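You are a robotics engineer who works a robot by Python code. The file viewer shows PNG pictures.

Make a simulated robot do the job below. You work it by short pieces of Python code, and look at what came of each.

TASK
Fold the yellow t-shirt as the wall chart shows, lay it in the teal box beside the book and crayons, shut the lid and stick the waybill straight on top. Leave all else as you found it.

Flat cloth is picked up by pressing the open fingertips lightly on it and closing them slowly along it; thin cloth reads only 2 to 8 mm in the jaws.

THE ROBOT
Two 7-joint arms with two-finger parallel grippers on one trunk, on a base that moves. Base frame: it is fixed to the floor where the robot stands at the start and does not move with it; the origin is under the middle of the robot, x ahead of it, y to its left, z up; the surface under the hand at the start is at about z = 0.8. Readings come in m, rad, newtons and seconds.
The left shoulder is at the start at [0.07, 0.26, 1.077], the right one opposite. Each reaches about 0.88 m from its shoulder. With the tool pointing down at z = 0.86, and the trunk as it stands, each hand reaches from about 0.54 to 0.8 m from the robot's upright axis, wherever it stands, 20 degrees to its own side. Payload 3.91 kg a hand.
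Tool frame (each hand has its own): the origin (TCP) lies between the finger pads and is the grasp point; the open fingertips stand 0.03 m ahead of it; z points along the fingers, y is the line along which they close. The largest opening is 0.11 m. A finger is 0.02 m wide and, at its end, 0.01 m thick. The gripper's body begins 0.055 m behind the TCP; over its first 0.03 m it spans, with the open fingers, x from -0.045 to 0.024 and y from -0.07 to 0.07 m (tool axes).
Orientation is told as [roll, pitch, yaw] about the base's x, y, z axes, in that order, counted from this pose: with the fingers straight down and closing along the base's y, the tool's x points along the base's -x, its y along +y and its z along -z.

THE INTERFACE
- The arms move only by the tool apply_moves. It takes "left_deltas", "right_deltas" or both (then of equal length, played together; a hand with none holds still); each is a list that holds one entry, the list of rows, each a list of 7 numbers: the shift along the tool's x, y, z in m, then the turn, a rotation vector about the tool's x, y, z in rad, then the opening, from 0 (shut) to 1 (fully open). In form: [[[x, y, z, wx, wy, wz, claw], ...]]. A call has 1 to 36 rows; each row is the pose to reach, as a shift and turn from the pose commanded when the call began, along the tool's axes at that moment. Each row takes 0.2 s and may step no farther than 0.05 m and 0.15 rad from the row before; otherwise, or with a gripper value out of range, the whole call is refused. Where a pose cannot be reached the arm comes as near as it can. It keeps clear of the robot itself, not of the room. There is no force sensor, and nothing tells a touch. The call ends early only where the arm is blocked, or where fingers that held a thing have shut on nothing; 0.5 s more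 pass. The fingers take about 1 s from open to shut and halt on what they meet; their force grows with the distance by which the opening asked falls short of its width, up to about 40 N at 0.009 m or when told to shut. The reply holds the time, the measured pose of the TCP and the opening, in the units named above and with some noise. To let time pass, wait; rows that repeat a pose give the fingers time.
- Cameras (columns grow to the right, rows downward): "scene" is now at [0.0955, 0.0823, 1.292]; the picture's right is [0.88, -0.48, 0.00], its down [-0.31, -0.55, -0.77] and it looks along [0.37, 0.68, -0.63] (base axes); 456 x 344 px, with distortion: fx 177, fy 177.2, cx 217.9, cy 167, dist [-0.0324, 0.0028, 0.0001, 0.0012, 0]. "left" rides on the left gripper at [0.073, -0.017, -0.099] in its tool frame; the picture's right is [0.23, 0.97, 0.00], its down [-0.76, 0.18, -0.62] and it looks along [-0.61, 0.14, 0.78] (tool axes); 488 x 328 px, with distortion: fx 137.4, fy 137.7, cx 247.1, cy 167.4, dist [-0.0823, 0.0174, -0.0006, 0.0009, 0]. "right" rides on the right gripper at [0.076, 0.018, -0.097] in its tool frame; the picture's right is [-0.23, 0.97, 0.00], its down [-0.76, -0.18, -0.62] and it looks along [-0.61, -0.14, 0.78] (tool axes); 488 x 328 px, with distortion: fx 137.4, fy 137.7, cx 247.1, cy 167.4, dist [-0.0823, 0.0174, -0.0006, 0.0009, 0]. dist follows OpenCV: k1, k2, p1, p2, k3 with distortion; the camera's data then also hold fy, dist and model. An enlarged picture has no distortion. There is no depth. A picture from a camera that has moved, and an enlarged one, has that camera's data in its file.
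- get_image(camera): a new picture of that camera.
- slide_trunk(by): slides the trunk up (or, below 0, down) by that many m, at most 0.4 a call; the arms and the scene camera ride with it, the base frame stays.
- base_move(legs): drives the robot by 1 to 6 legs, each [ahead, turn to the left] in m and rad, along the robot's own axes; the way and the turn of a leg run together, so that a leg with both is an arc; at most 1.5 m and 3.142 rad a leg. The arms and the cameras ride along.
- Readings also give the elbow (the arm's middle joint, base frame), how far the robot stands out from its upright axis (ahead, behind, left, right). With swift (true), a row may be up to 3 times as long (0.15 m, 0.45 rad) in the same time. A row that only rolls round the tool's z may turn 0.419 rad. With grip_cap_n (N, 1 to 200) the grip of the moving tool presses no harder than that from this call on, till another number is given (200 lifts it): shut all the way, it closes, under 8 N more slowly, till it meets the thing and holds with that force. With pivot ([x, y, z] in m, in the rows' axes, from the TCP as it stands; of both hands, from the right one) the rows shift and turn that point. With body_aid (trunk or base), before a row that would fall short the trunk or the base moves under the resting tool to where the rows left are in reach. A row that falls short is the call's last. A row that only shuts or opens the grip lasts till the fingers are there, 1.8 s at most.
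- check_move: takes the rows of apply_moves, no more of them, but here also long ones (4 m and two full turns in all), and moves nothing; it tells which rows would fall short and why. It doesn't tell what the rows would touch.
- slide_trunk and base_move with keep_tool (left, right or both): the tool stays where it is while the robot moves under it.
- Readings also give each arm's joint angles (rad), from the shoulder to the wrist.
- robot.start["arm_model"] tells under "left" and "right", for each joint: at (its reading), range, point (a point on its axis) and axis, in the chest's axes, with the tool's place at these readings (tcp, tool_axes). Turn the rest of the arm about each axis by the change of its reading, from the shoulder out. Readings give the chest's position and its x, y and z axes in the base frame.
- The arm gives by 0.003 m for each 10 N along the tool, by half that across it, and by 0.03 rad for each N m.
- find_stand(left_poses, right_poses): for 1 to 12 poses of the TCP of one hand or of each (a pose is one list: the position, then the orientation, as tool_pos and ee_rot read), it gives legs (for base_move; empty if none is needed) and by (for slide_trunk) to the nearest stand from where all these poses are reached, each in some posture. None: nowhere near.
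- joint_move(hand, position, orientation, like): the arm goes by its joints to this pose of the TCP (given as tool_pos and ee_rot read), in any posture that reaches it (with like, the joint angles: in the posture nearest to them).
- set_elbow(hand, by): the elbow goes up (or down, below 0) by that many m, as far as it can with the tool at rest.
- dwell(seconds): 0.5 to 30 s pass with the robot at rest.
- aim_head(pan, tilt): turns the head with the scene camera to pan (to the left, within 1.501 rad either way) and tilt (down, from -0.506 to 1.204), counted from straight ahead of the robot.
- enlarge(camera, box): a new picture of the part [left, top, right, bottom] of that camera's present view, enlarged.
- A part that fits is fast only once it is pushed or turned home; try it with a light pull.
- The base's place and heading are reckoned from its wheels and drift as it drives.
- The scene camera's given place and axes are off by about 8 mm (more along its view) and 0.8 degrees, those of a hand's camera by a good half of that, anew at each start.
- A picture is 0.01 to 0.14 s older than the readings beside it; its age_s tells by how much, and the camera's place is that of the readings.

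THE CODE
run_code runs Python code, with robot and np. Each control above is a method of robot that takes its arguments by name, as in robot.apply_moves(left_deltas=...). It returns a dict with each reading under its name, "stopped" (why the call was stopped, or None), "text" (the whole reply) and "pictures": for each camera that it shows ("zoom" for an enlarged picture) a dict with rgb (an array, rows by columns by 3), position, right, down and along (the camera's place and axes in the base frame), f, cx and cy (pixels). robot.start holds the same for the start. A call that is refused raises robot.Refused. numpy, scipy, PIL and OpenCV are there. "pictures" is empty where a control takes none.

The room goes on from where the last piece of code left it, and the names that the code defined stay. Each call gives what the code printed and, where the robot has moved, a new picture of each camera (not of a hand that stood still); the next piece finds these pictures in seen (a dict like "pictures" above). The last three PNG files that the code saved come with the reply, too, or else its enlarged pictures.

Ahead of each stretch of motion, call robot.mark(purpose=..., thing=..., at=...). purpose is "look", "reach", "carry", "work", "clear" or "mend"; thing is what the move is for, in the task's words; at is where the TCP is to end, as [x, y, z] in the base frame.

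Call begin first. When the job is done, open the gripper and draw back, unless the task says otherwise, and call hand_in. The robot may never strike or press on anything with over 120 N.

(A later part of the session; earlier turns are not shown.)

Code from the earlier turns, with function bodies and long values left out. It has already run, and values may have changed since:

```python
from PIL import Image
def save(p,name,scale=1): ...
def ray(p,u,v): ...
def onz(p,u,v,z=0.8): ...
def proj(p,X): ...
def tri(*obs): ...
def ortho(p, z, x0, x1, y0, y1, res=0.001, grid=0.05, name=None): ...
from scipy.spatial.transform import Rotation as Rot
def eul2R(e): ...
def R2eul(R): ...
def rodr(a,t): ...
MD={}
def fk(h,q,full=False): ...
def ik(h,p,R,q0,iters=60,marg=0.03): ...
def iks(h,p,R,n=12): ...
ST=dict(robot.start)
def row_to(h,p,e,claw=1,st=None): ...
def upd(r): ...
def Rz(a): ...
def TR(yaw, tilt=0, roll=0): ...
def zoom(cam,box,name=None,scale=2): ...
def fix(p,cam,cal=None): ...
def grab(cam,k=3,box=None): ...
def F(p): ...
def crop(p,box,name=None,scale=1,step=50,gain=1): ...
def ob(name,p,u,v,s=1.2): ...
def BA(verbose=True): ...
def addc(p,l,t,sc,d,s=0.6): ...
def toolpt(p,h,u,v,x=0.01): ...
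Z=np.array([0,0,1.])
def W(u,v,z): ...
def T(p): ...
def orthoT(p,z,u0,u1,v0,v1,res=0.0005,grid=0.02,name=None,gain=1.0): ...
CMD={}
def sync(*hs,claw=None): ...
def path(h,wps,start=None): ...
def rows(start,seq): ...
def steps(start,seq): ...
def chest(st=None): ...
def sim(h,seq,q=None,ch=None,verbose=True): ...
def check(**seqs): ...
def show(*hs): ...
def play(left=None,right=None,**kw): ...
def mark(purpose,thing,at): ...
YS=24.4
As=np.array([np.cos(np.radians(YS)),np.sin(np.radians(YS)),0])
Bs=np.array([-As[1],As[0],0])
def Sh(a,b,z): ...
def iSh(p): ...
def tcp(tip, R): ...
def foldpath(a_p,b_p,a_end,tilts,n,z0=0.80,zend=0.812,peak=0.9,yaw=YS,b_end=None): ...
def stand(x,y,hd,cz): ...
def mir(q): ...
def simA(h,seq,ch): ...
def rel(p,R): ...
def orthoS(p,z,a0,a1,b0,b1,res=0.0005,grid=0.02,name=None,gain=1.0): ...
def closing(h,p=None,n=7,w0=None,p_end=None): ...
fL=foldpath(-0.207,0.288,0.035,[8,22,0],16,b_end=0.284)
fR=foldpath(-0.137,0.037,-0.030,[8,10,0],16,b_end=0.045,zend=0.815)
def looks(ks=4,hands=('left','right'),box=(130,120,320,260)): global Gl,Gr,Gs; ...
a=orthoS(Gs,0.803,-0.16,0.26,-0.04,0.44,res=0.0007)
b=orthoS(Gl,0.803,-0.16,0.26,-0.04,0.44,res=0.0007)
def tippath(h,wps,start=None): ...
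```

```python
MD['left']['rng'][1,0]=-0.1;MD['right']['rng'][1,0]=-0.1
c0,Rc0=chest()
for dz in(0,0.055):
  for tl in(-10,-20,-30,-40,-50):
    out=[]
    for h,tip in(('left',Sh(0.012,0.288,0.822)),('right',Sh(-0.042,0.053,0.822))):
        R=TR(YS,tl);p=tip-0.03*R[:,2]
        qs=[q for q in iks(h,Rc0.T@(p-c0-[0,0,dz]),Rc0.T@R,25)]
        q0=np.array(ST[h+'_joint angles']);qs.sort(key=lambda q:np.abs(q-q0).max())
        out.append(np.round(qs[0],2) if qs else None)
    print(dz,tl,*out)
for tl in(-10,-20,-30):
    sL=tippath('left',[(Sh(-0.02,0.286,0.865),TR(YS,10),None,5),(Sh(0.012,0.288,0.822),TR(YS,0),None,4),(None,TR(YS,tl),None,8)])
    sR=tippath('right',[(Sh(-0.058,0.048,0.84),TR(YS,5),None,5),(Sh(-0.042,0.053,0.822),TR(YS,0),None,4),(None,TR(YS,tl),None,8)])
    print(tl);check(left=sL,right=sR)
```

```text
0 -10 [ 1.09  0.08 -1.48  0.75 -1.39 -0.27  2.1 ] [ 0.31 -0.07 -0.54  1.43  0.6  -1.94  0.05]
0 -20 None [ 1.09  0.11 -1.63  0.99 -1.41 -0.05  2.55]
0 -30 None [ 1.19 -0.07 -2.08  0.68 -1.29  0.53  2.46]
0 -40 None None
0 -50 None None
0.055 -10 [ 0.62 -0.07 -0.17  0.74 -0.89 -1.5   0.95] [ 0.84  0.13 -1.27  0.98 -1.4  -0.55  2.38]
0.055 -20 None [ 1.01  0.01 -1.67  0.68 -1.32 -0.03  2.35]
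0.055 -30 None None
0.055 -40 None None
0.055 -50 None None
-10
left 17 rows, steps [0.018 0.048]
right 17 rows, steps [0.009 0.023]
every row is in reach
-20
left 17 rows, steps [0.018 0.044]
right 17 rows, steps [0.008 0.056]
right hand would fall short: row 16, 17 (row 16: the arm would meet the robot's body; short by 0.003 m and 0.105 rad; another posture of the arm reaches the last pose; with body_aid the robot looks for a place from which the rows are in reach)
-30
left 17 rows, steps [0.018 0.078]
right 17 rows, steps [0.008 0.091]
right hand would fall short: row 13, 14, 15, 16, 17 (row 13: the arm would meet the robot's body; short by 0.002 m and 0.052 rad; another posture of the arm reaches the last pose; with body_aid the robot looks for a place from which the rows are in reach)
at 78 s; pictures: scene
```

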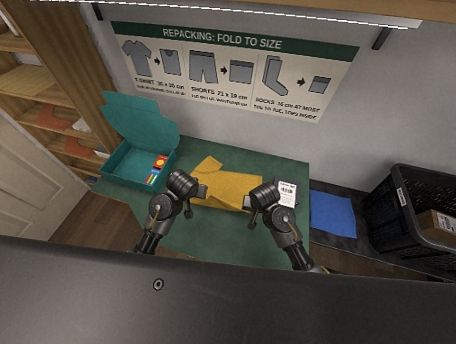

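```python
MD['left']['rng'][1,0]=-0.2;MD['right']['rng'][1,0]=-0.2
for yaw in(YS,YS-20,YS+20):
 for ro in(0,15,30):
  for tl in(-25,-35):
    sR=tippath('right',[(Sh(-0.058,0.048,0.84),TR(YS,5),None,5),(Sh(-0.042,0.053,0.822),TR((YS+yaw)/2,0,ro/2),None,4),(None,TR(yaw,tl,ro),None,8)])
    t=robot.check_move(right_deltas=[rows(CMD['right'],sR)])['text'];print(yaw,ro,tl,np.round(TR(yaw,tl,ro)[:,2]@np.c_[As,Bs,Z],2),t[:110])
```

```text
24.4 0 -25 [-0.42  0.   -0.91] right hand would fall short: row 15, 16, 17 (row 15: the arm would meet the robot's body; short by 0.002 m and
24.4 0 -35 [-0.57  0.   -0.82] right hand would fall short: row 14, 15, 16, 17 (row 14: the arm would meet the robot's body; short by 0.002 m
24.4 15 -25 [-0.41  0.26 -0.88] right hand would fall short: row 12, 13, 14, 15, 16, 17 (row 12: the arm would meet the robot's body; short by
24.4 15 -35 [-0.55  0.26 -0.79] right hand would fall short: row 11, 12, 13, 14, 15, 16, 17 (row 11: the arm would meet the robot's body; shor
24.4 30 -25 [-0.37  0.5  -0.78] right hand would fall short: row 10, 11, 12, 13, 14, 15, 16, 17 (row 10: the arm would meet the robot's body; 
24.4 30 -35 [-0.5   0.5  -0.71] right hand would fall short: row 10, 11, 12, 13, 14, 15, 16, 17 (row 10: the arm would meet the robot's body; 
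4.399999999999999 0 -25 [-0.4   0.14 -0.91] right hand would fall short: row 17 (row 17: the arm would meet the robot's body; short by 0.003 m and 0.087 r
4.399999999999999 0 -35 [-0.54  0.2  -0.82] right hand would fall short: row 15, 16, 17 (row 15: the arm would meet the robot's body; short by 0.003 m and
4.399999999999999 15 -25 [-0.3   0.38 -0.88] right hand would fall short: row 13, 14, 15, 16, 17 (row 13: the arm would meet the robot's body; short by 0.0
4.399999999999999 15 -35 [-0.43  0.43 -0.79] right hand would fall short: row 13, 14, 15, 16, 17 (row 13: the arm would meet the robot's body; short by 0.0
4.399999999999999 30 -25 [-0.17  0.6  -0.78] right hand would fall short: row 10, 11, 12, 13, 14, 15, 16, 17 (row 10: the arm would meet the robot's body; 
4.399999999999999 30 -35 [-0.3   0.64 -0.71] right hand would fall short: row 10, 11, 12, 13, 14, 15, 16, 17 (row 10: the arm would meet the robot's body; 
44.4 0 -25 [-0.4  -0.14 -0.91] right hand would fall short: row 13, 14, 15, 16, 17 (row 13: the arm would meet the robot's body; short by 0.0
44.4 0 -35 [-0.54 -0.2  -0.82] right hand would fall short: row 13, 14, 15, 16, 17 (row 13: the arm would meet the robot's body; short by 0.0
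44.4 15 -25 [-0.47  0.1  -0.88] right hand would fall short: row 9, 10, 11, 12, 13, 14, 15, 16, 17 (row 9: the arm would meet the robot's body
44.4 15 -35 [-0.61  0.05 -0.79] right hand would fall short: row 9, 10, 11, 12, 13, 14, 15, 16, 17 (row 9: the arm would meet the robot's body
44.4 30 -25 [-0.51  0.34 -0.78] right hand would fall short: row 9, 10, 11, 12, 13, 14, 15, 16, 17 (row 9: the arm would meet the robot's body
44.4 30 -35 [-0.64  0.3  -0.71] right hand would fall short: row 9, 10, 11, 12, 13, 14, 15, 16, 17 (row 9: the arm would meet the robot's body
at 81 s; pictures: scene
```

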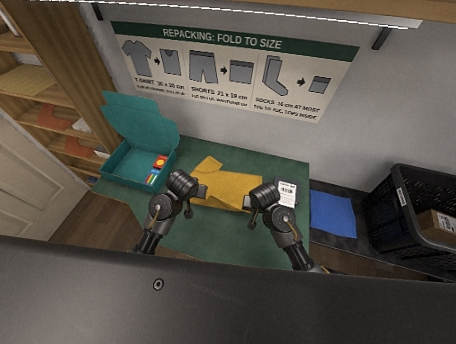

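```python
sL=tippath('left',[(Sh(-0.022,0.288,0.865),TR(YS,10),None,4),(Sh(0.006,0.290,0.828),TR(YS,-2),None,3),(Sh(0.010,0.290,0.820),TR(YS,-28),None,5)])
sR=tippath('right',[(Sh(-0.062,0.050,0.838),TR(YS,5),None,4),(Sh(-0.052,0.055,0.824),TR(YS,-2),None,3),(Sh(-0.050,0.056,0.818),TR(YS,-13),None,5)])
t=robot.check_move(left_deltas=[rows(CMD['left'],sL)],right_deltas=[rows(CMD['right'],sR)])['text'];print(t)
if 'every' in t:
    play(left=sL,right=sR);looks()
    a=orthoS(Gs,0.803,-0.16,0.26,-0.04,0.44,res=0.0007);b=orthoS(Gl,0.803,-0.16,0.26,-0.04,0.44,res=0.0007)
    Image.fromarray(np.hstack([a,b])).save('z3.png')
```

```text
every row is in reach
left uvz [0.6168 0.263  0.8469] err [-0.2 -0.2  0.4] rot [-0.1 28.1 24.6] open 0.0033 q [0.735, -0.178, -0.072, 0.604, -0.141, -1.843, 0.236]
right uvz [0.5733 0.0237 0.8474] err [-0.3  0.   0.2] rot [ 0.1 13.  24.3] open 0.0044 q [0.264, -0.147, -0.323, 1.435, 0.14, -1.939, 0.328]
t 86.6 chest [0.1015, 0.0593, 1.3664] base [0.1016, 0.0587, 0.534]
at 87 s; pictures: scene, right, left, z1.png, z2.png, z3.png
```

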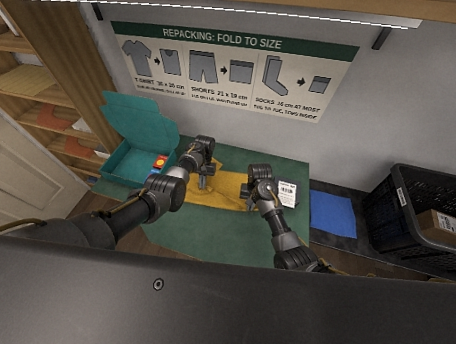

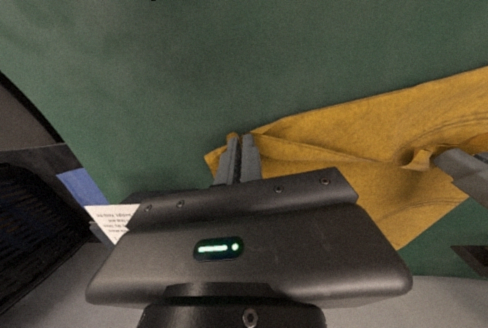

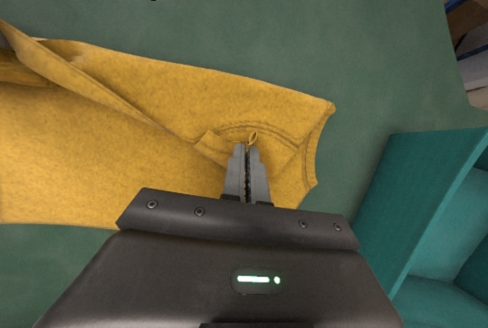

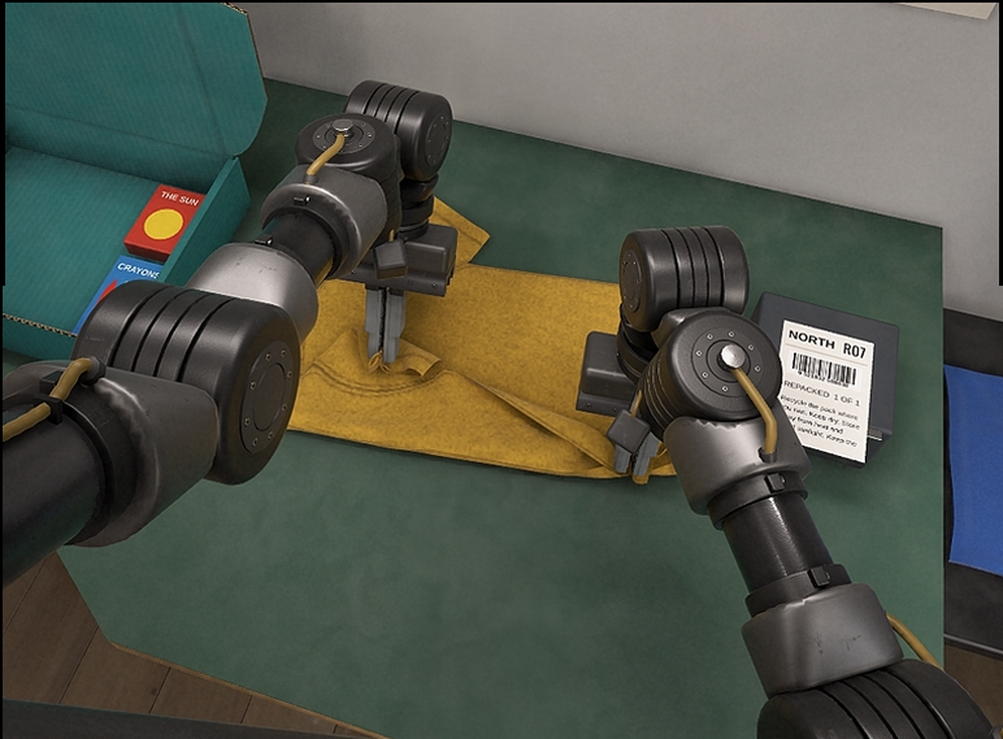

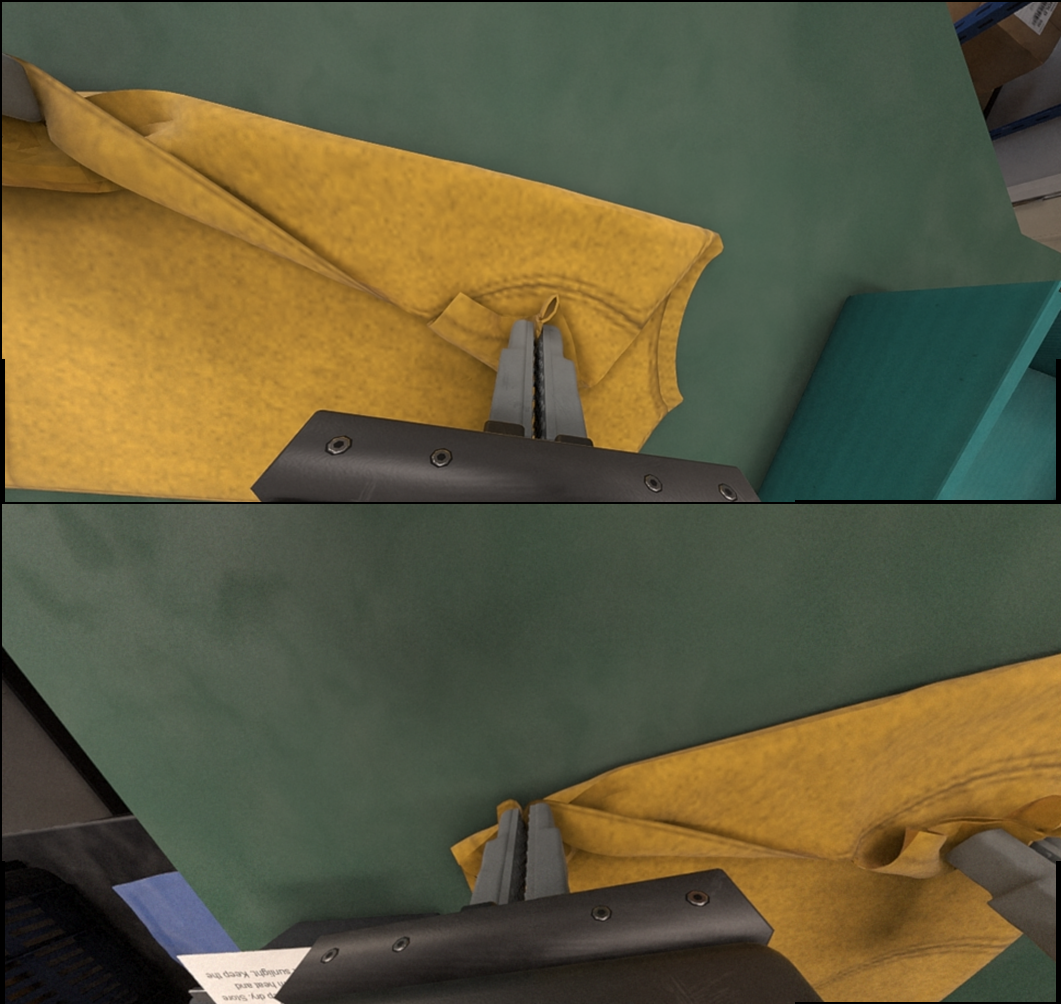

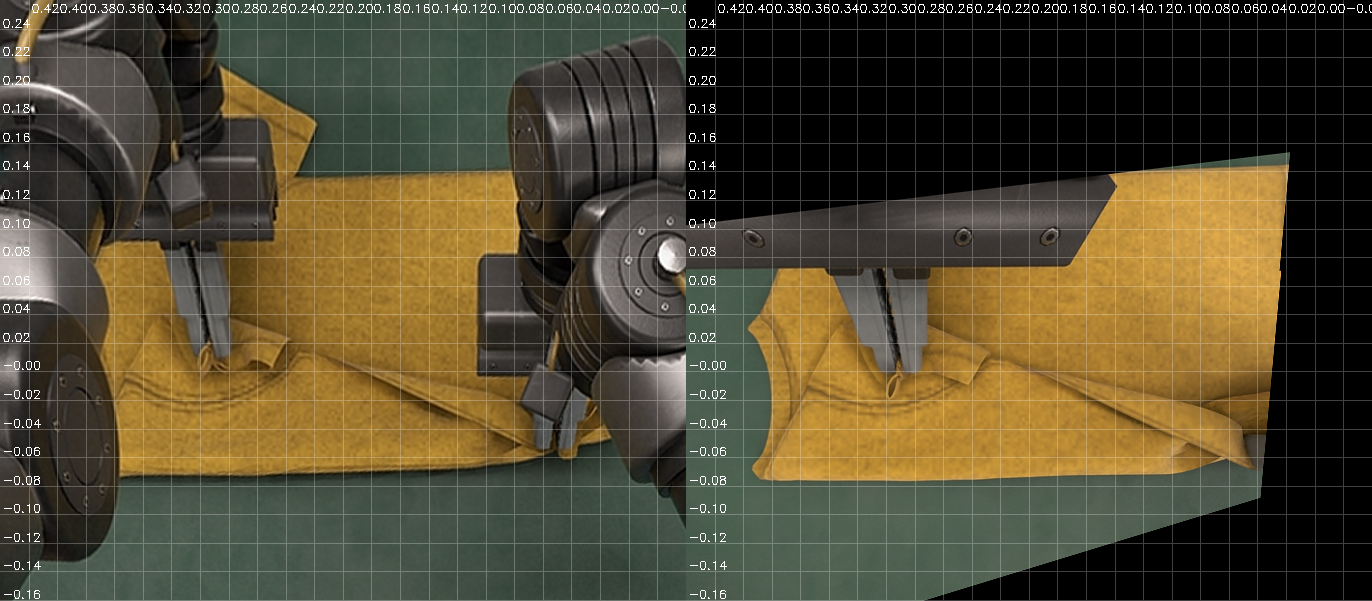

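```python
sL=tippath('left',[(Sh(0.000,0.290,0.832),TR(YS,-2),None,4),(Sh(-0.06,0.290,0.872),TR(YS,10),None,4),(Sh(-0.128,0.290,0.862),TR(YS,12),None,4)])
sR=tippath('right',[(Sh(-0.056,0.055,0.824),TR(YS,-2),None,4),(Sh(-0.085,0.054,0.832),TR(YS,2),None,4),(Sh(-0.112,0.054,0.826),TR(YS,2),None,4)])
def ok(**seqs):
    n=max(len(s) for s in seqs.values());idx=np.unique(np.linspace(0,n-1,min(n,36)).round().astype(int))
    t=robot.check_move(**{h+'_deltas':[rows(CMD[h],[s[min(i,len(s)-1)] for i in idx])] for h,s in seqs.items()})['text']
    if 'every' not in t: print(t)
    return 'every' in t
def ortho2(a0=-0.16,a1=0.26,b0=-0.04,b1=0.44,ps=None):
    Image.fromarray(np.hstack([orthoS(p,0.803,a0,a1,b0,b1,res=0.0007) for p in(ps or(Gs,Gl))])).save('z3.png')
if ok(left=sL,right=sR):
    mark('mend','yellow t-shirt',sL[-1][0])
    play(left=sL,right=sR);looks();ortho2()
```

```text
left uvz [0.4583 0.2473 0.8912] err [-1.1  0.1 -0.1] rot [  0.1 -11.9  24.5] open 0.0033 q [-0.094, -0.033, -0.227, 2.049, -0.398, -1.772, 0.494]
right uvz [0.503  0.0148 0.8559] err [-1.4  0.2 -0.1] rot [ 0.1 -1.9 24.2] open 0.0044 q [0.054, 0.033, -0.606, 1.822, 0.152, -1.826, 0.569]
t 89.5 chest [0.1005, 0.059, 1.3672] base [0.1016, 0.0587, 0.534]
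at 90 s; pictures: scene, right, left, z1.png, z2.png, z3.png
```

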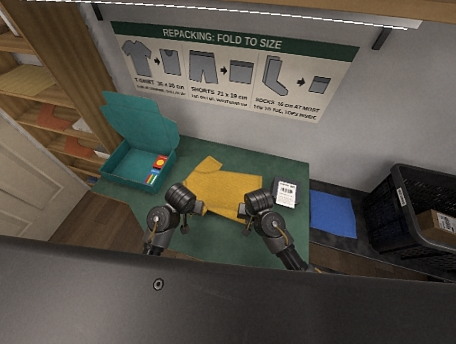

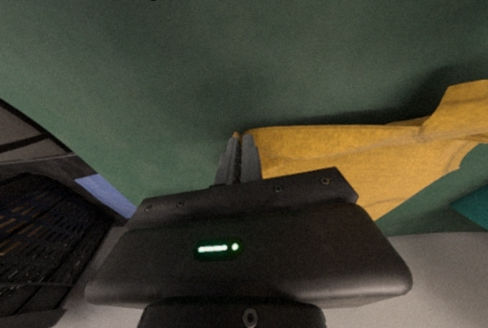

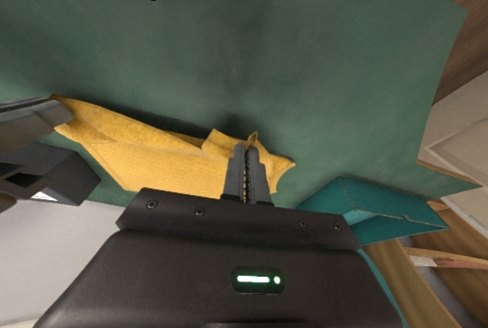

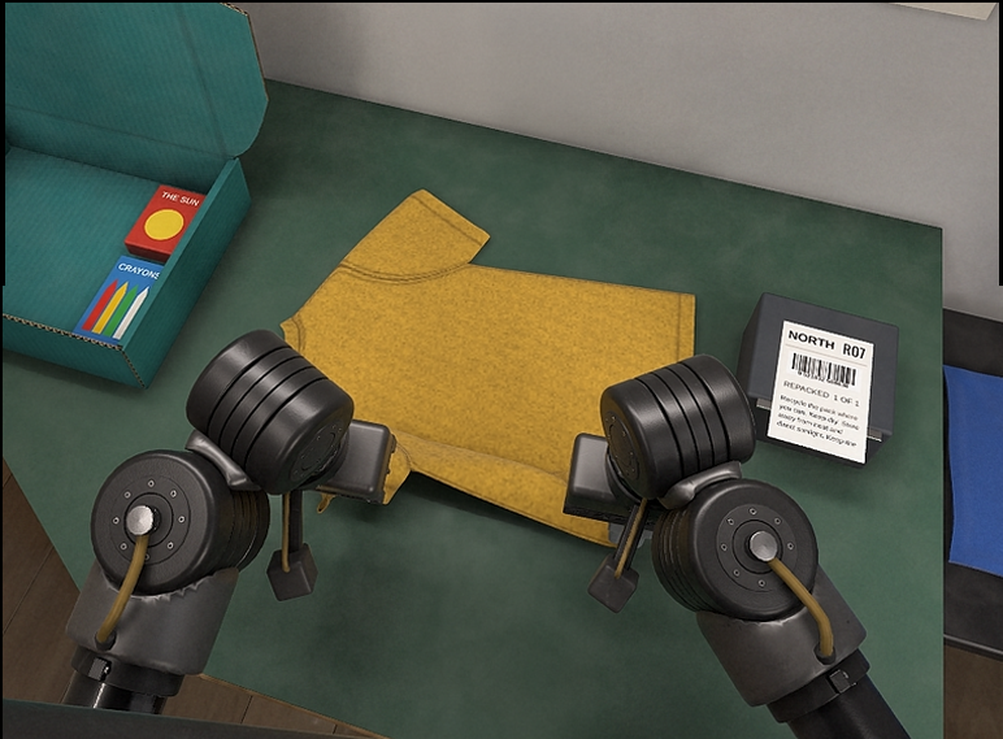

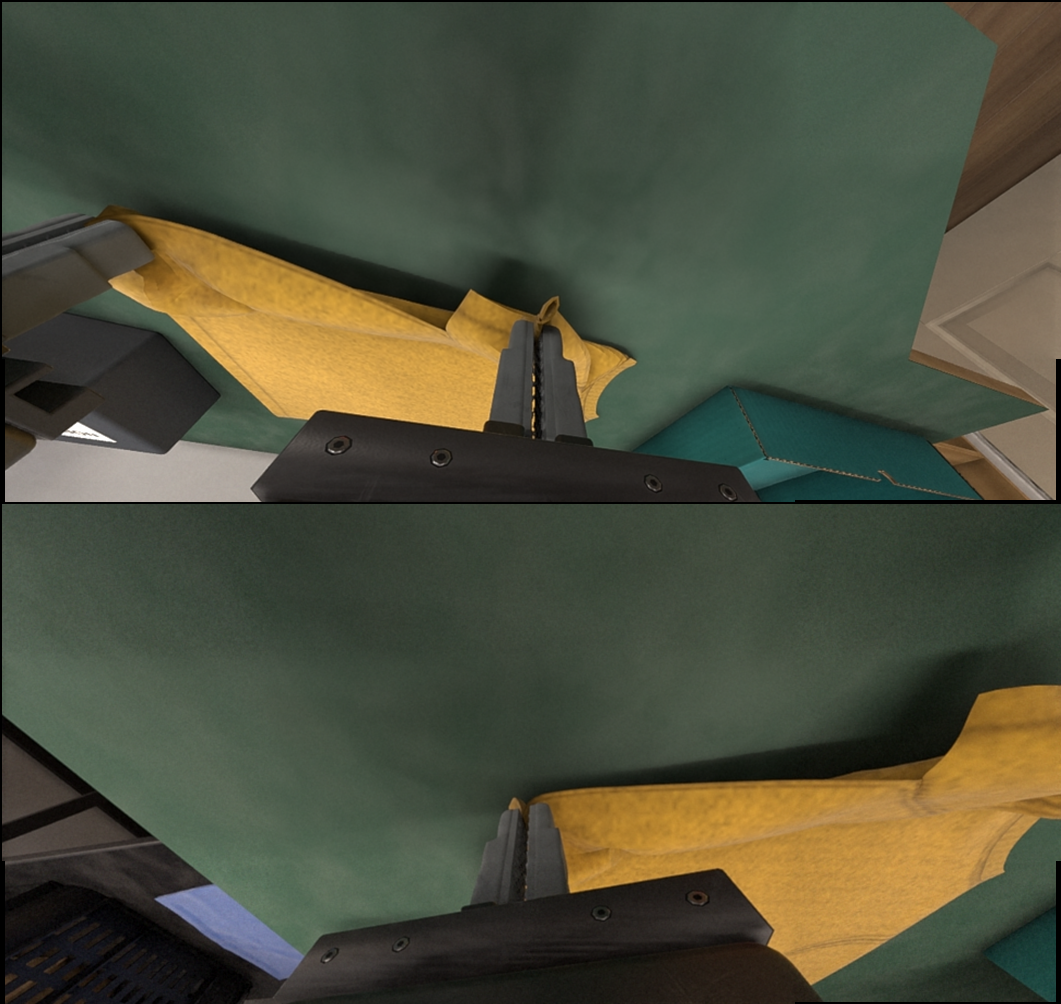

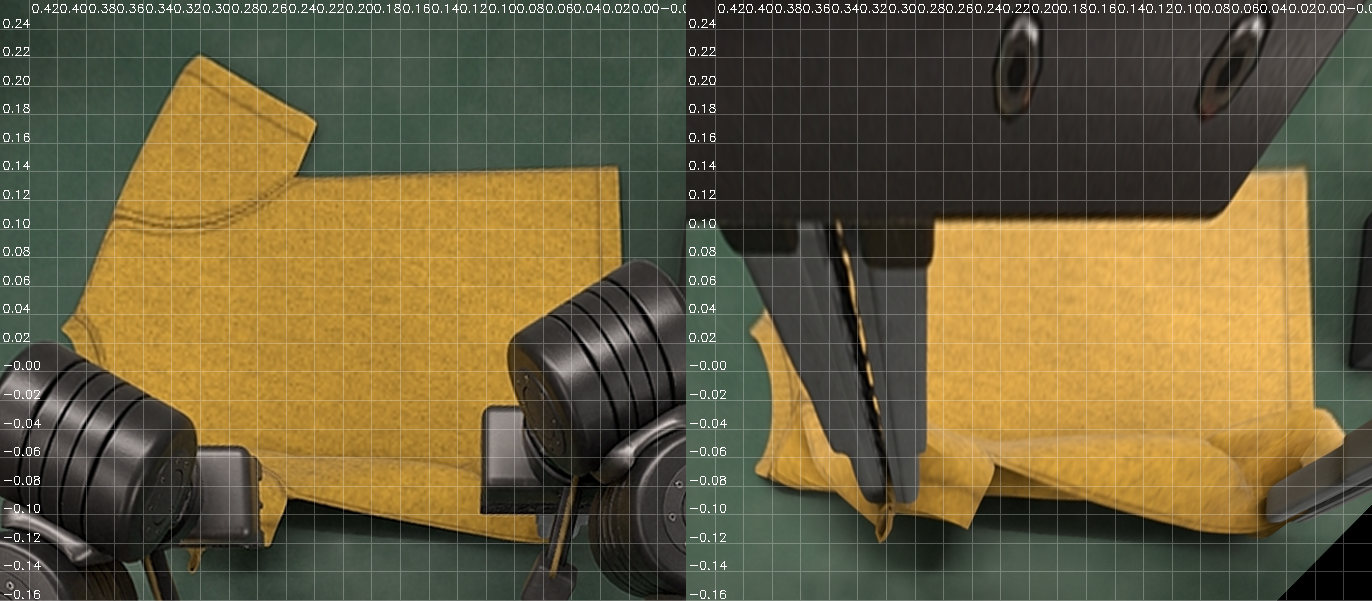

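```python
sL=tippath('left',[(Sh(-0.07,0.290,0.857),TR(YS,8),None,3),(Sh(-0.026,0.291,0.832),TR(YS,-2),None,3),(Sh(-0.012,0.291,0.822),TR(YS,-20),None,4)])
sR=tippath('right',[(Sh(-0.088,0.054,0.829),TR(YS,2),None,3),(Sh(-0.066,0.055,0.829),TR(YS,-2),None,3),(Sh(-0.054,0.055,0.827),TR(YS,-8),None,4)])
oL=tippath('left',[(Sh(-0.010,0.291,0.822),None,0.025,2),(Sh(0.02,0.291,0.822),None,0.04,4)],start=sL[-1])
oR=tippath('right',[(Sh(-0.052,0.055,0.826),None,0.025,2),(Sh(-0.015,0.055,0.820),None,0.04,4)],start=sR[-1])
if ok(left=sL+oL,right=sR+oR):
    mark('work','yellow t-shirt',sL[-1][0])
    play(left=sL,right=sR)
    mark('clear','yellow t-shirt',oL[-1][0])
    play(left=oL,right=oR);looks();ortho2()
```

```text
STOPPED stopped in row 10 (left hand): the arm was blocked (arm near the robot's body); the commanded pose is now the measured one
time_s: 92.1
left_tool_pos: [0.4707, 0.4329, 0.8535]
left_ee_rot: [-0.002, 0.232, 0.428]
left_opening: 0.0033
left_joint angles: [0.426, -0.161, -0.084, 1.215, -0.298, -1.904, 0.347]
left_elbow: [0.218, 0.357, 1.04]
right_tool_pos: [0.5262, 0.1999, 0.8586]
right_ee_rot: [0.004, 0.103, 0.428]
right_opening: 0.0044
right_joint angles: [0.201, -0.098, -0.407, 1.585, 0.143, -1.899, 0.384]
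right_elbow: [0.357, -0.0349, 1.005]
left joints allow a turn about the tool's z of: [0.0, -3.84]
right joints allow a turn about the tool's z of: [3.142, 0.0]
trunk travel left (down, up): [-0.877, 0.063]
robot x, y, heading: [0.1016, 0.0587, 0.534]
stands out: [0.61, 0.28, 0.33, 0.32]
chest position: [0.0993, 0.0583, 1.3672]
chest axes: [[0.8616, 0.5077, 0.0016], [-0.5077, 0.8616, -0.0001], [-0.0015, -0.0007, 1.0]]
head pan, tilt: [0.101, 0.951]
stopped in row 10 (left hand): the arm was blocked (arm near the robot's body); the commanded pose is now the measured one
left uvz [0.5842 0.2602 0.8535] err [0. 0. 0.] rot [-0.1 13.3 24.5] open 0.0033 q [0.426, -0.161, -0.084, 1.215, -0.298, -1.904, 0.347]
right uvz [0.5625 0.0216 0.8586] err [0. 0. 0.] rot [ 0.2  5.9 24.5] open 0.0044 q [0.201, -0.098, -0.407, 1.585, 0.143, -1.899, 0.384]
t 92.1 chest [0.0993, 0.0583, 1.3672] base [0.1016, 0.0587, 0.534]
left uvz [0.6239 0.2652 0.8489] err [ 0.9  0.3 -1.3] rot [ 0.  20.3 24.6] open 0.0398 q [0.644, -0.164, -0.073, 0.812, -0.248, -1.831, 0.321]
right uvz [0.6071 0.0263 0.8491] err [ 1.1  0.4 -0.6] rot [-0.2  8.2 24.5] open 0.0396 q [0.318, -0.136, -0.328, 1.377, 0.134, -1.855, 0.328]
t 93.9 chest [0.1011, 0.0593, 1.3672] base [0.1016, 0.0587, 0.534]
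at 94 s; pictures: scene, right, left, z1.png, z2.png, z3.png
```

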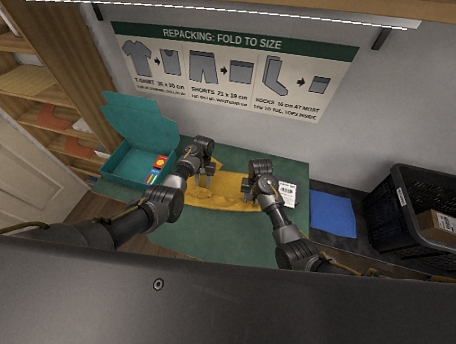

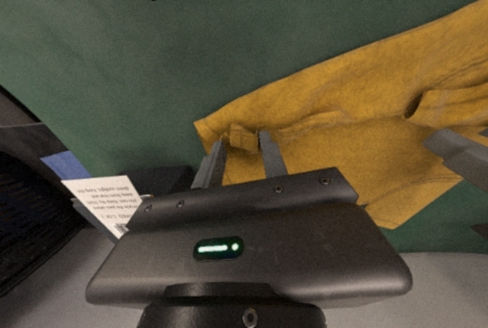

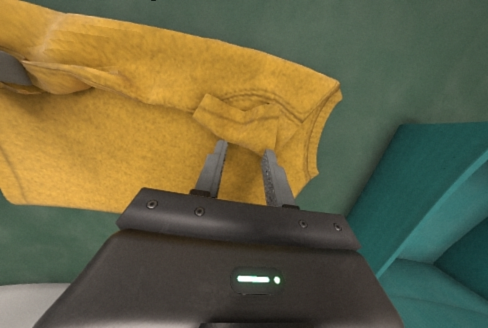

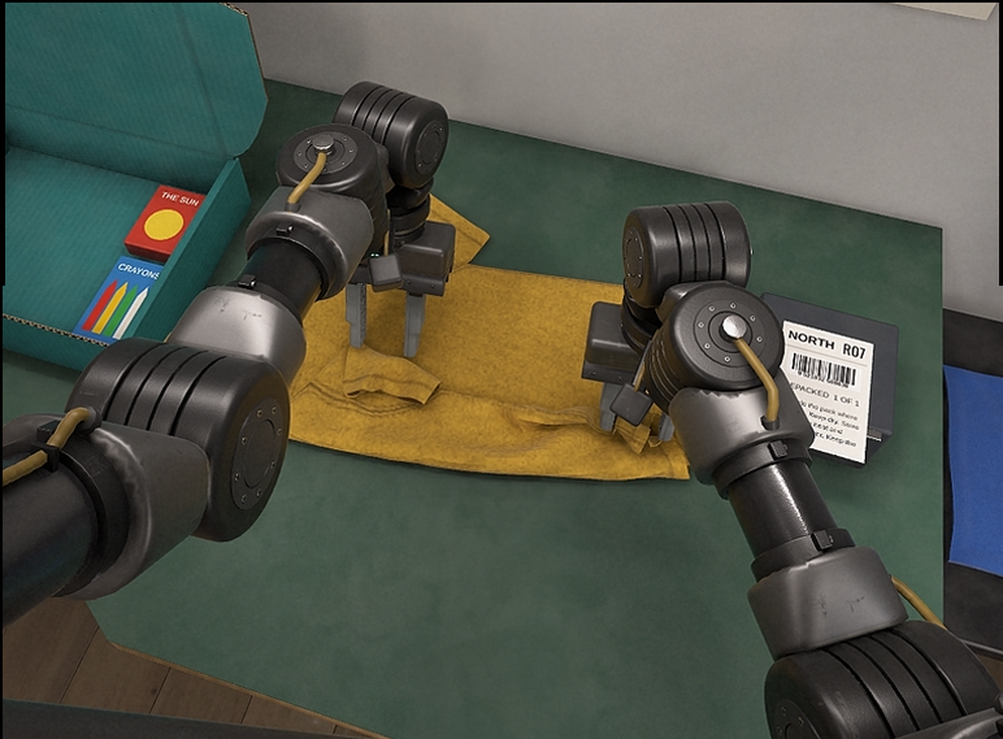

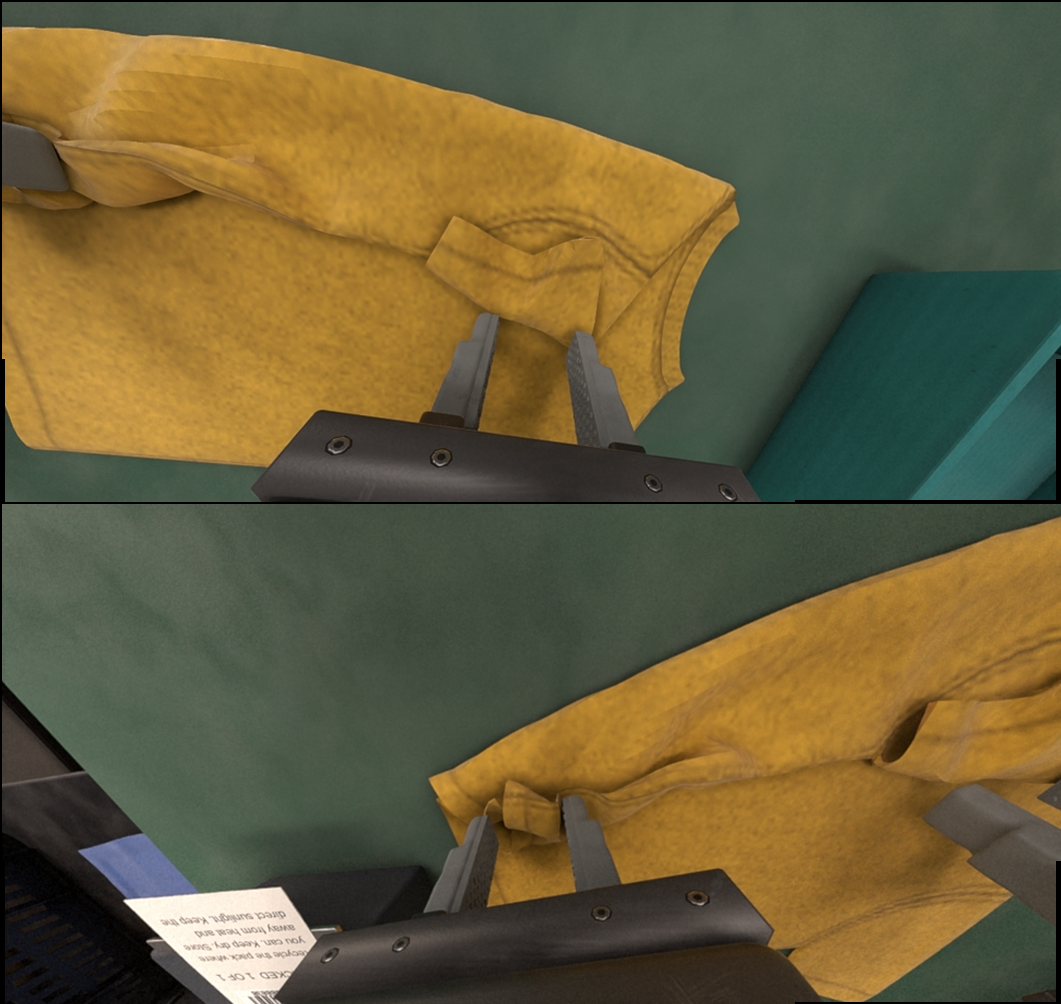

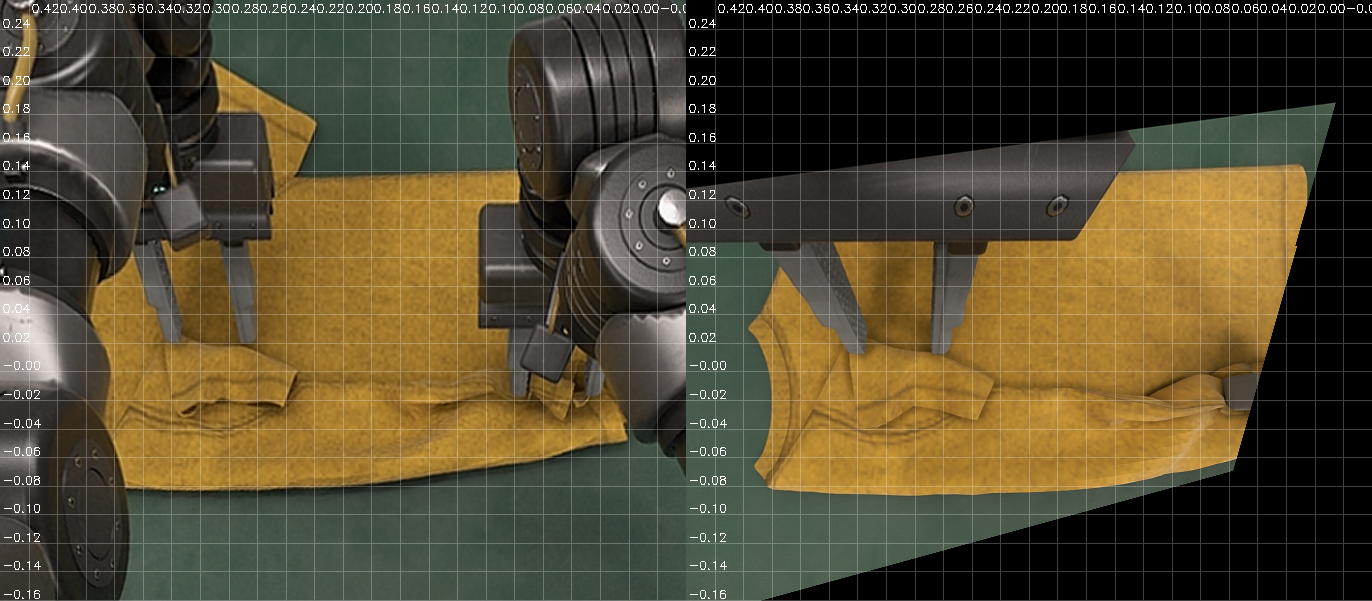

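```python
MD['left']['rng'][1,0]=-0.12;MD['right']['rng'][1,0]=-0.12
RL=TR(YS,16);RR=TR(YS+90,0)
sL=tippath('left',[(Sh(0.06,0.295,0.835),TR(YS,-12),0.04,4),(Sh(0.125,0.30,0.865),TR(YS,6),0.04,5),(Sh(0.19,0.305,0.885),TR(YS,18),0.04,9)])
sR=tippath('right',[(Sh(0.022,0.055,0.816),TR(YS,0),0.04,4),(Sh(0.075,0.052,0.85),TR(YS+25,3),0.035,5),(Sh(0.124,0.048,0.885),RR,0.03,9)])
sim('left',sL);sim('right',sR)
c0,Rc0=chest()
for h,s,tip,R in(('left',sL,Sh(0.192,0.305,0.801),RL),('right',sR,Sh(0.124,0.048,0.801),RR)):
    q=sim(h,s,verbose=False)[1];print(sim(h,[(tcp(tip,R),R,0)],q=q,ch=(c0-[0,0,0.045],Rc0)))
print(steps(CMD['left'],sL),steps(CMD['right'],sR),ok(left=sL,right=sR))
```

```text
left own model: short rows [] end [ 0.88  0.04 -0.5   0.76 -0.79 -1.11  1.05]
right own model: short rows [1, 2, 3, 4, 5, 6, 7, 8, 9, 10, 11, 12, 13, 14, 15, 16, 17] end [ 0.58 -0.09 -0.37  1.23  0.37 -1.8  -1.46]
left own model: short rows [] end [ 0.93 -0.01 -0.56  0.51 -0.65 -0.98  0.93]
([], array([ 0.928 , -0.0119, -0.5588,  0.5129, -0.6475, -0.9761,  0.9294]))
right own model: short rows [] end [ 0.72 -0.09 -0.14  0.82 -0.81 -1.53 -0.49]
([], array([ 0.725 , -0.09  , -0.1415,  0.8159, -0.8078, -1.5339, -0.4912]))
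(np.float64(0.014051230406469212), 0.07380859502637864) (np.float64(0.014322041354757765), 0.14891980536098634) True
at 94 s; pictures: scene
```

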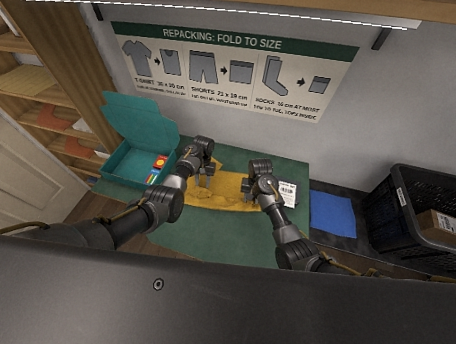

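```python
def TL(lean,spin,yaw=YS,side=0):
    # lean outward along yaw, side lean to the left, then turned about the fingers' axis (ccw from above)
    return TR(yaw,lean,side)@Rot.from_euler('z',-np.radians(spin)).as_matrix()
print(np.allclose(TL(0,90),TR(YS+90,0)))
for tl in(16,20,24):
    R=TR(YS,tl)
    s=tippath('left',[(Sh(0.06,0.295,0.835),TR(YS,-8),0.04,4),(Sh(0.125,0.30,0.86),TR(YS,10),0.04,5),(Sh(0.186,0.303,0.845),TR(YS,tl+2),0.04,9),(Sh(0.188,0.303,0.803),R,0.04,5)])
    print(tl,ok(left=s))
s=tippath('right',[(Sh(0.022,0.055,0.816),TL(2,0),0.04,4),(Sh(0.075,0.052,0.845),TL(12,20),0.035,5),(Sh(0.124,0.048,0.845),TL(8,90),0.03,10),(Sh(0.124,0.048,0.801),TL(0,90),0.03,5)])
print(ok(right=s),steps(CMD['right'],s));MD['right']['rng'][1,0]=-0.2;MD['left']['rng'][1,0]=-0.2;sim('right',s)
```

```text
True
16 True
20 True
24 True
True (np.float64(0.013405451869834413), 0.16384923232046017)
right own model: short rows [] end [ 0.72 -0.09 -0.24  0.69 -0.53 -1.38 -0.7 ]
at 94 s; pictures: scene
```

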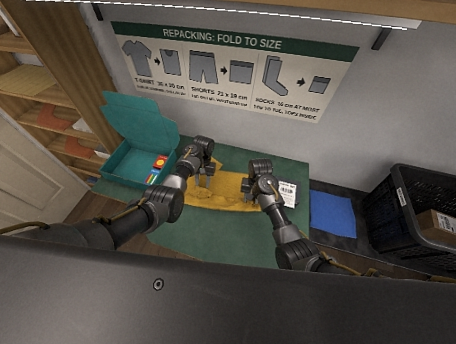

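```python
sL=tippath('left',[(Sh(0.06,0.295,0.835),TR(YS,-8),0.04,4),(Sh(0.125,0.30,0.86),TR(YS,10),0.04,6),(Sh(0.184,0.303,0.84),TR(YS,20),0.04,11)])
sR=tippath('right',[(Sh(0.022,0.055,0.816),TL(2,0),0.04,4),(Sh(0.07,0.052,0.845),TL(12,26),0.035,6),(Sh(0.124,0.048,0.84),TL(7,90),0.03,11)])
if ok(left=sL,right=sR):
    mark('reach','yellow t-shirt',sL[-1][0])
    play(left=sL,right=sR);looks();ortho2(ps=(Gs,Gr))
```

```text
left uvz [0.7659 0.2921 0.867 ] err [ 1.3  0.8 -1.2] rot [  0.1 -19.8  24.3] open 0.0398 q [0.707, -0.059, -0.316, 0.812, -0.225, -1.154, 0.421]
right uvz [0.7386 0.0322 0.8688] err [ 1.4 -0.  -1. ] rot [ -6.9   0.2 114.4] open 0.0308 q [0.606, -0.068, -0.236, 1.028, -0.599, -1.508, -0.628]
t 98.7 chest [0.1016, 0.0595, 1.3668] base [0.1016, 0.0587, 0.534]
at 99 s; pictures: scene, right, left, z1.png, z2.png, z3.png
```

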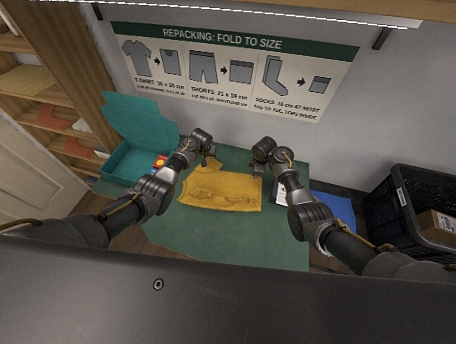

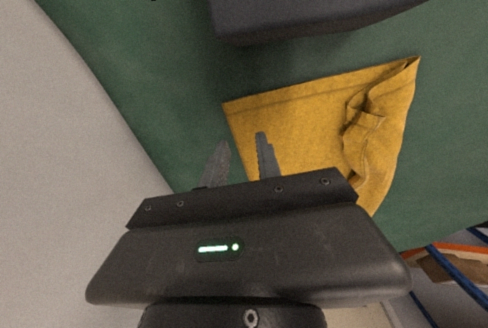

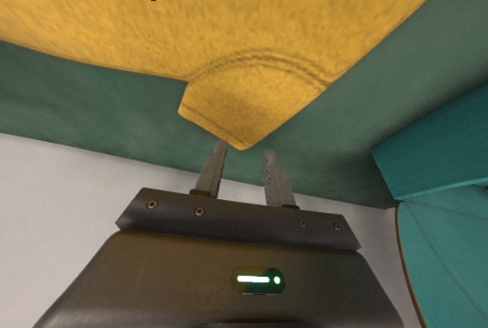

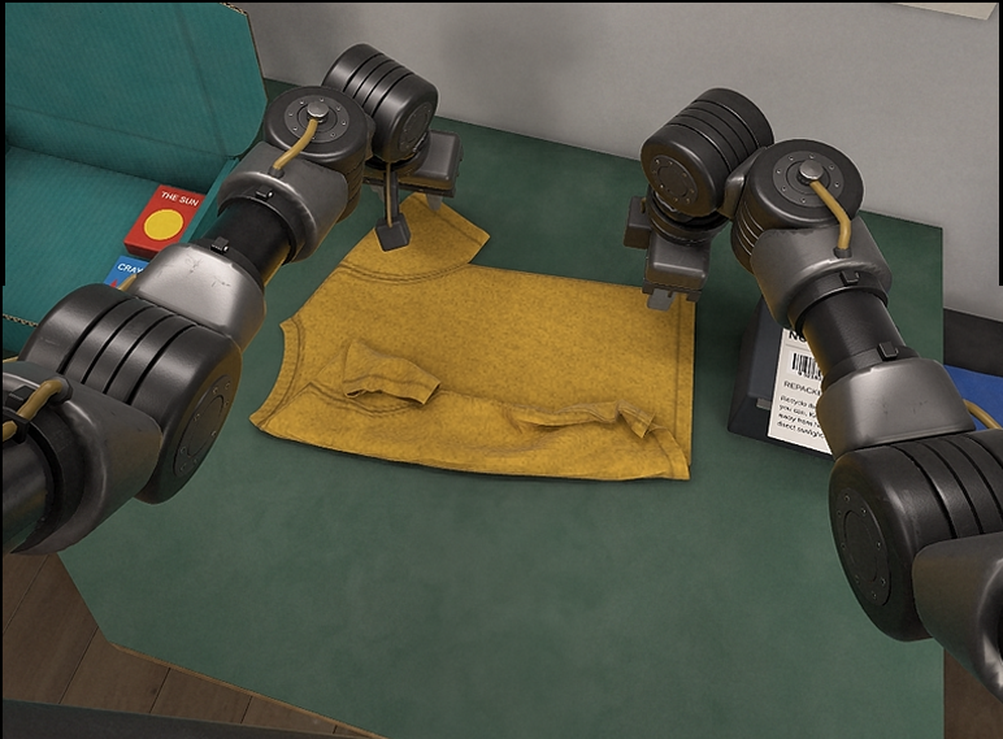

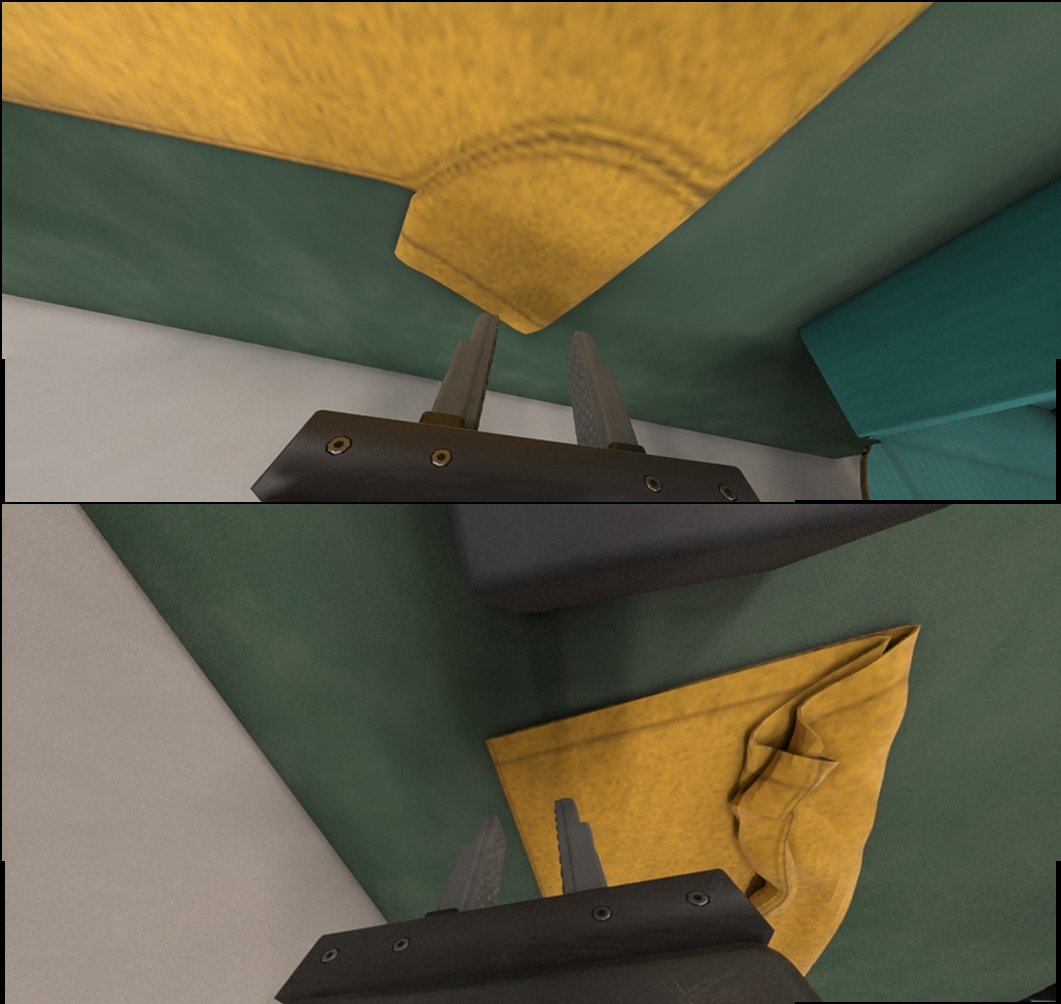

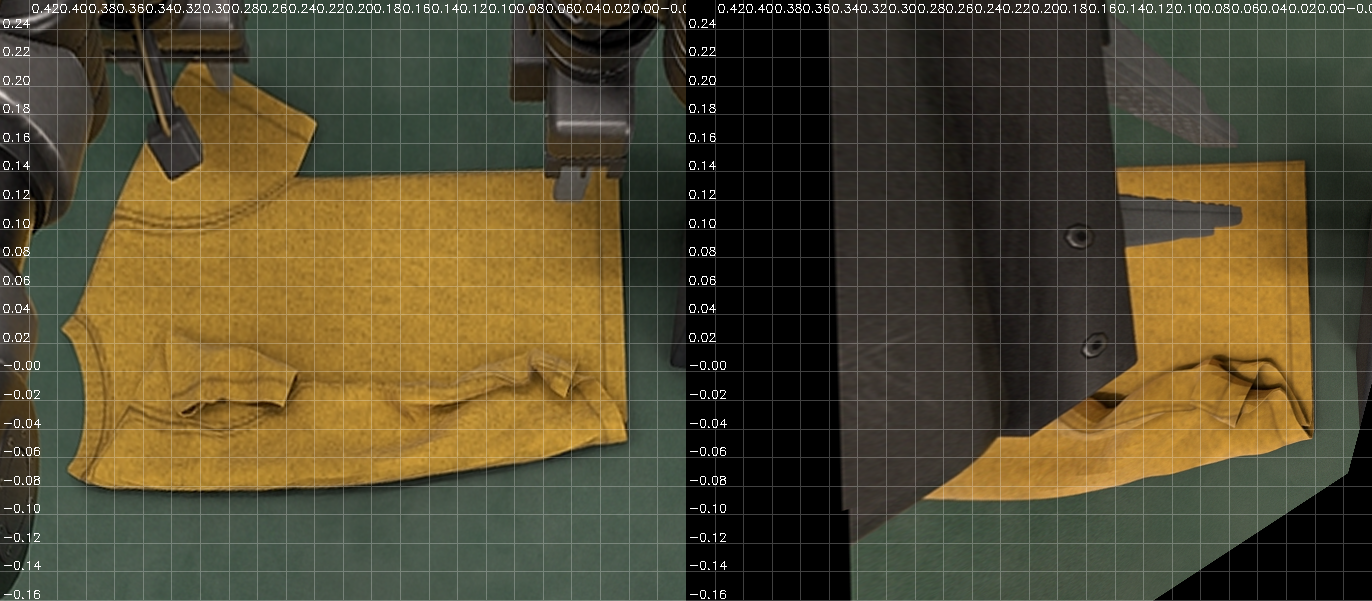

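```python
RL=TR(YS,16);RR=TL(0,90)
pL=tcp(Sh(0.190,0.307,0.8015),RL);pR=tcp(Sh(0.1235,0.044,0.8012),RR)
sL=path('left',[(pL+[0,0,0.008],RL,0.04,3),(pL,RL,0.04,2)])
sR=path('right',[(pR+[0,0,0.008],RR,0.03,3),(pR,RR,0.03,2)])
if ok(left=sL,right=sR):
    play(left=sL,right=sR)
    a=grab('left',3,(150,80,350,230));b=grab('right',3,(150,80,350,230));save(a,'z1.png');save(b,'z2.png',1.5)
```

```text
left uvz [0.7732 0.2968 0.8333] err [1.2 0.7 0.8] rot [ -0.3 -15.9  24.5] open 0.0398 q [0.895, -0.124, -0.283, 0.309, -0.162, -0.92, 0.33]
right uvz [0.7415 0.0285 0.8315] err [ 0.8 -0.1  0.3] rot [  0.1   0.3 114.6] open 0.0306 q [0.717, -0.082, -0.239, 0.693, -0.532, -1.389, -0.709]
t 100.2 chest [0.1005, 0.0589, 1.3669] base [0.1016, 0.0587, 0.534]
at 100 s; pictures: scene, right, left, z1.png, z2.png
```

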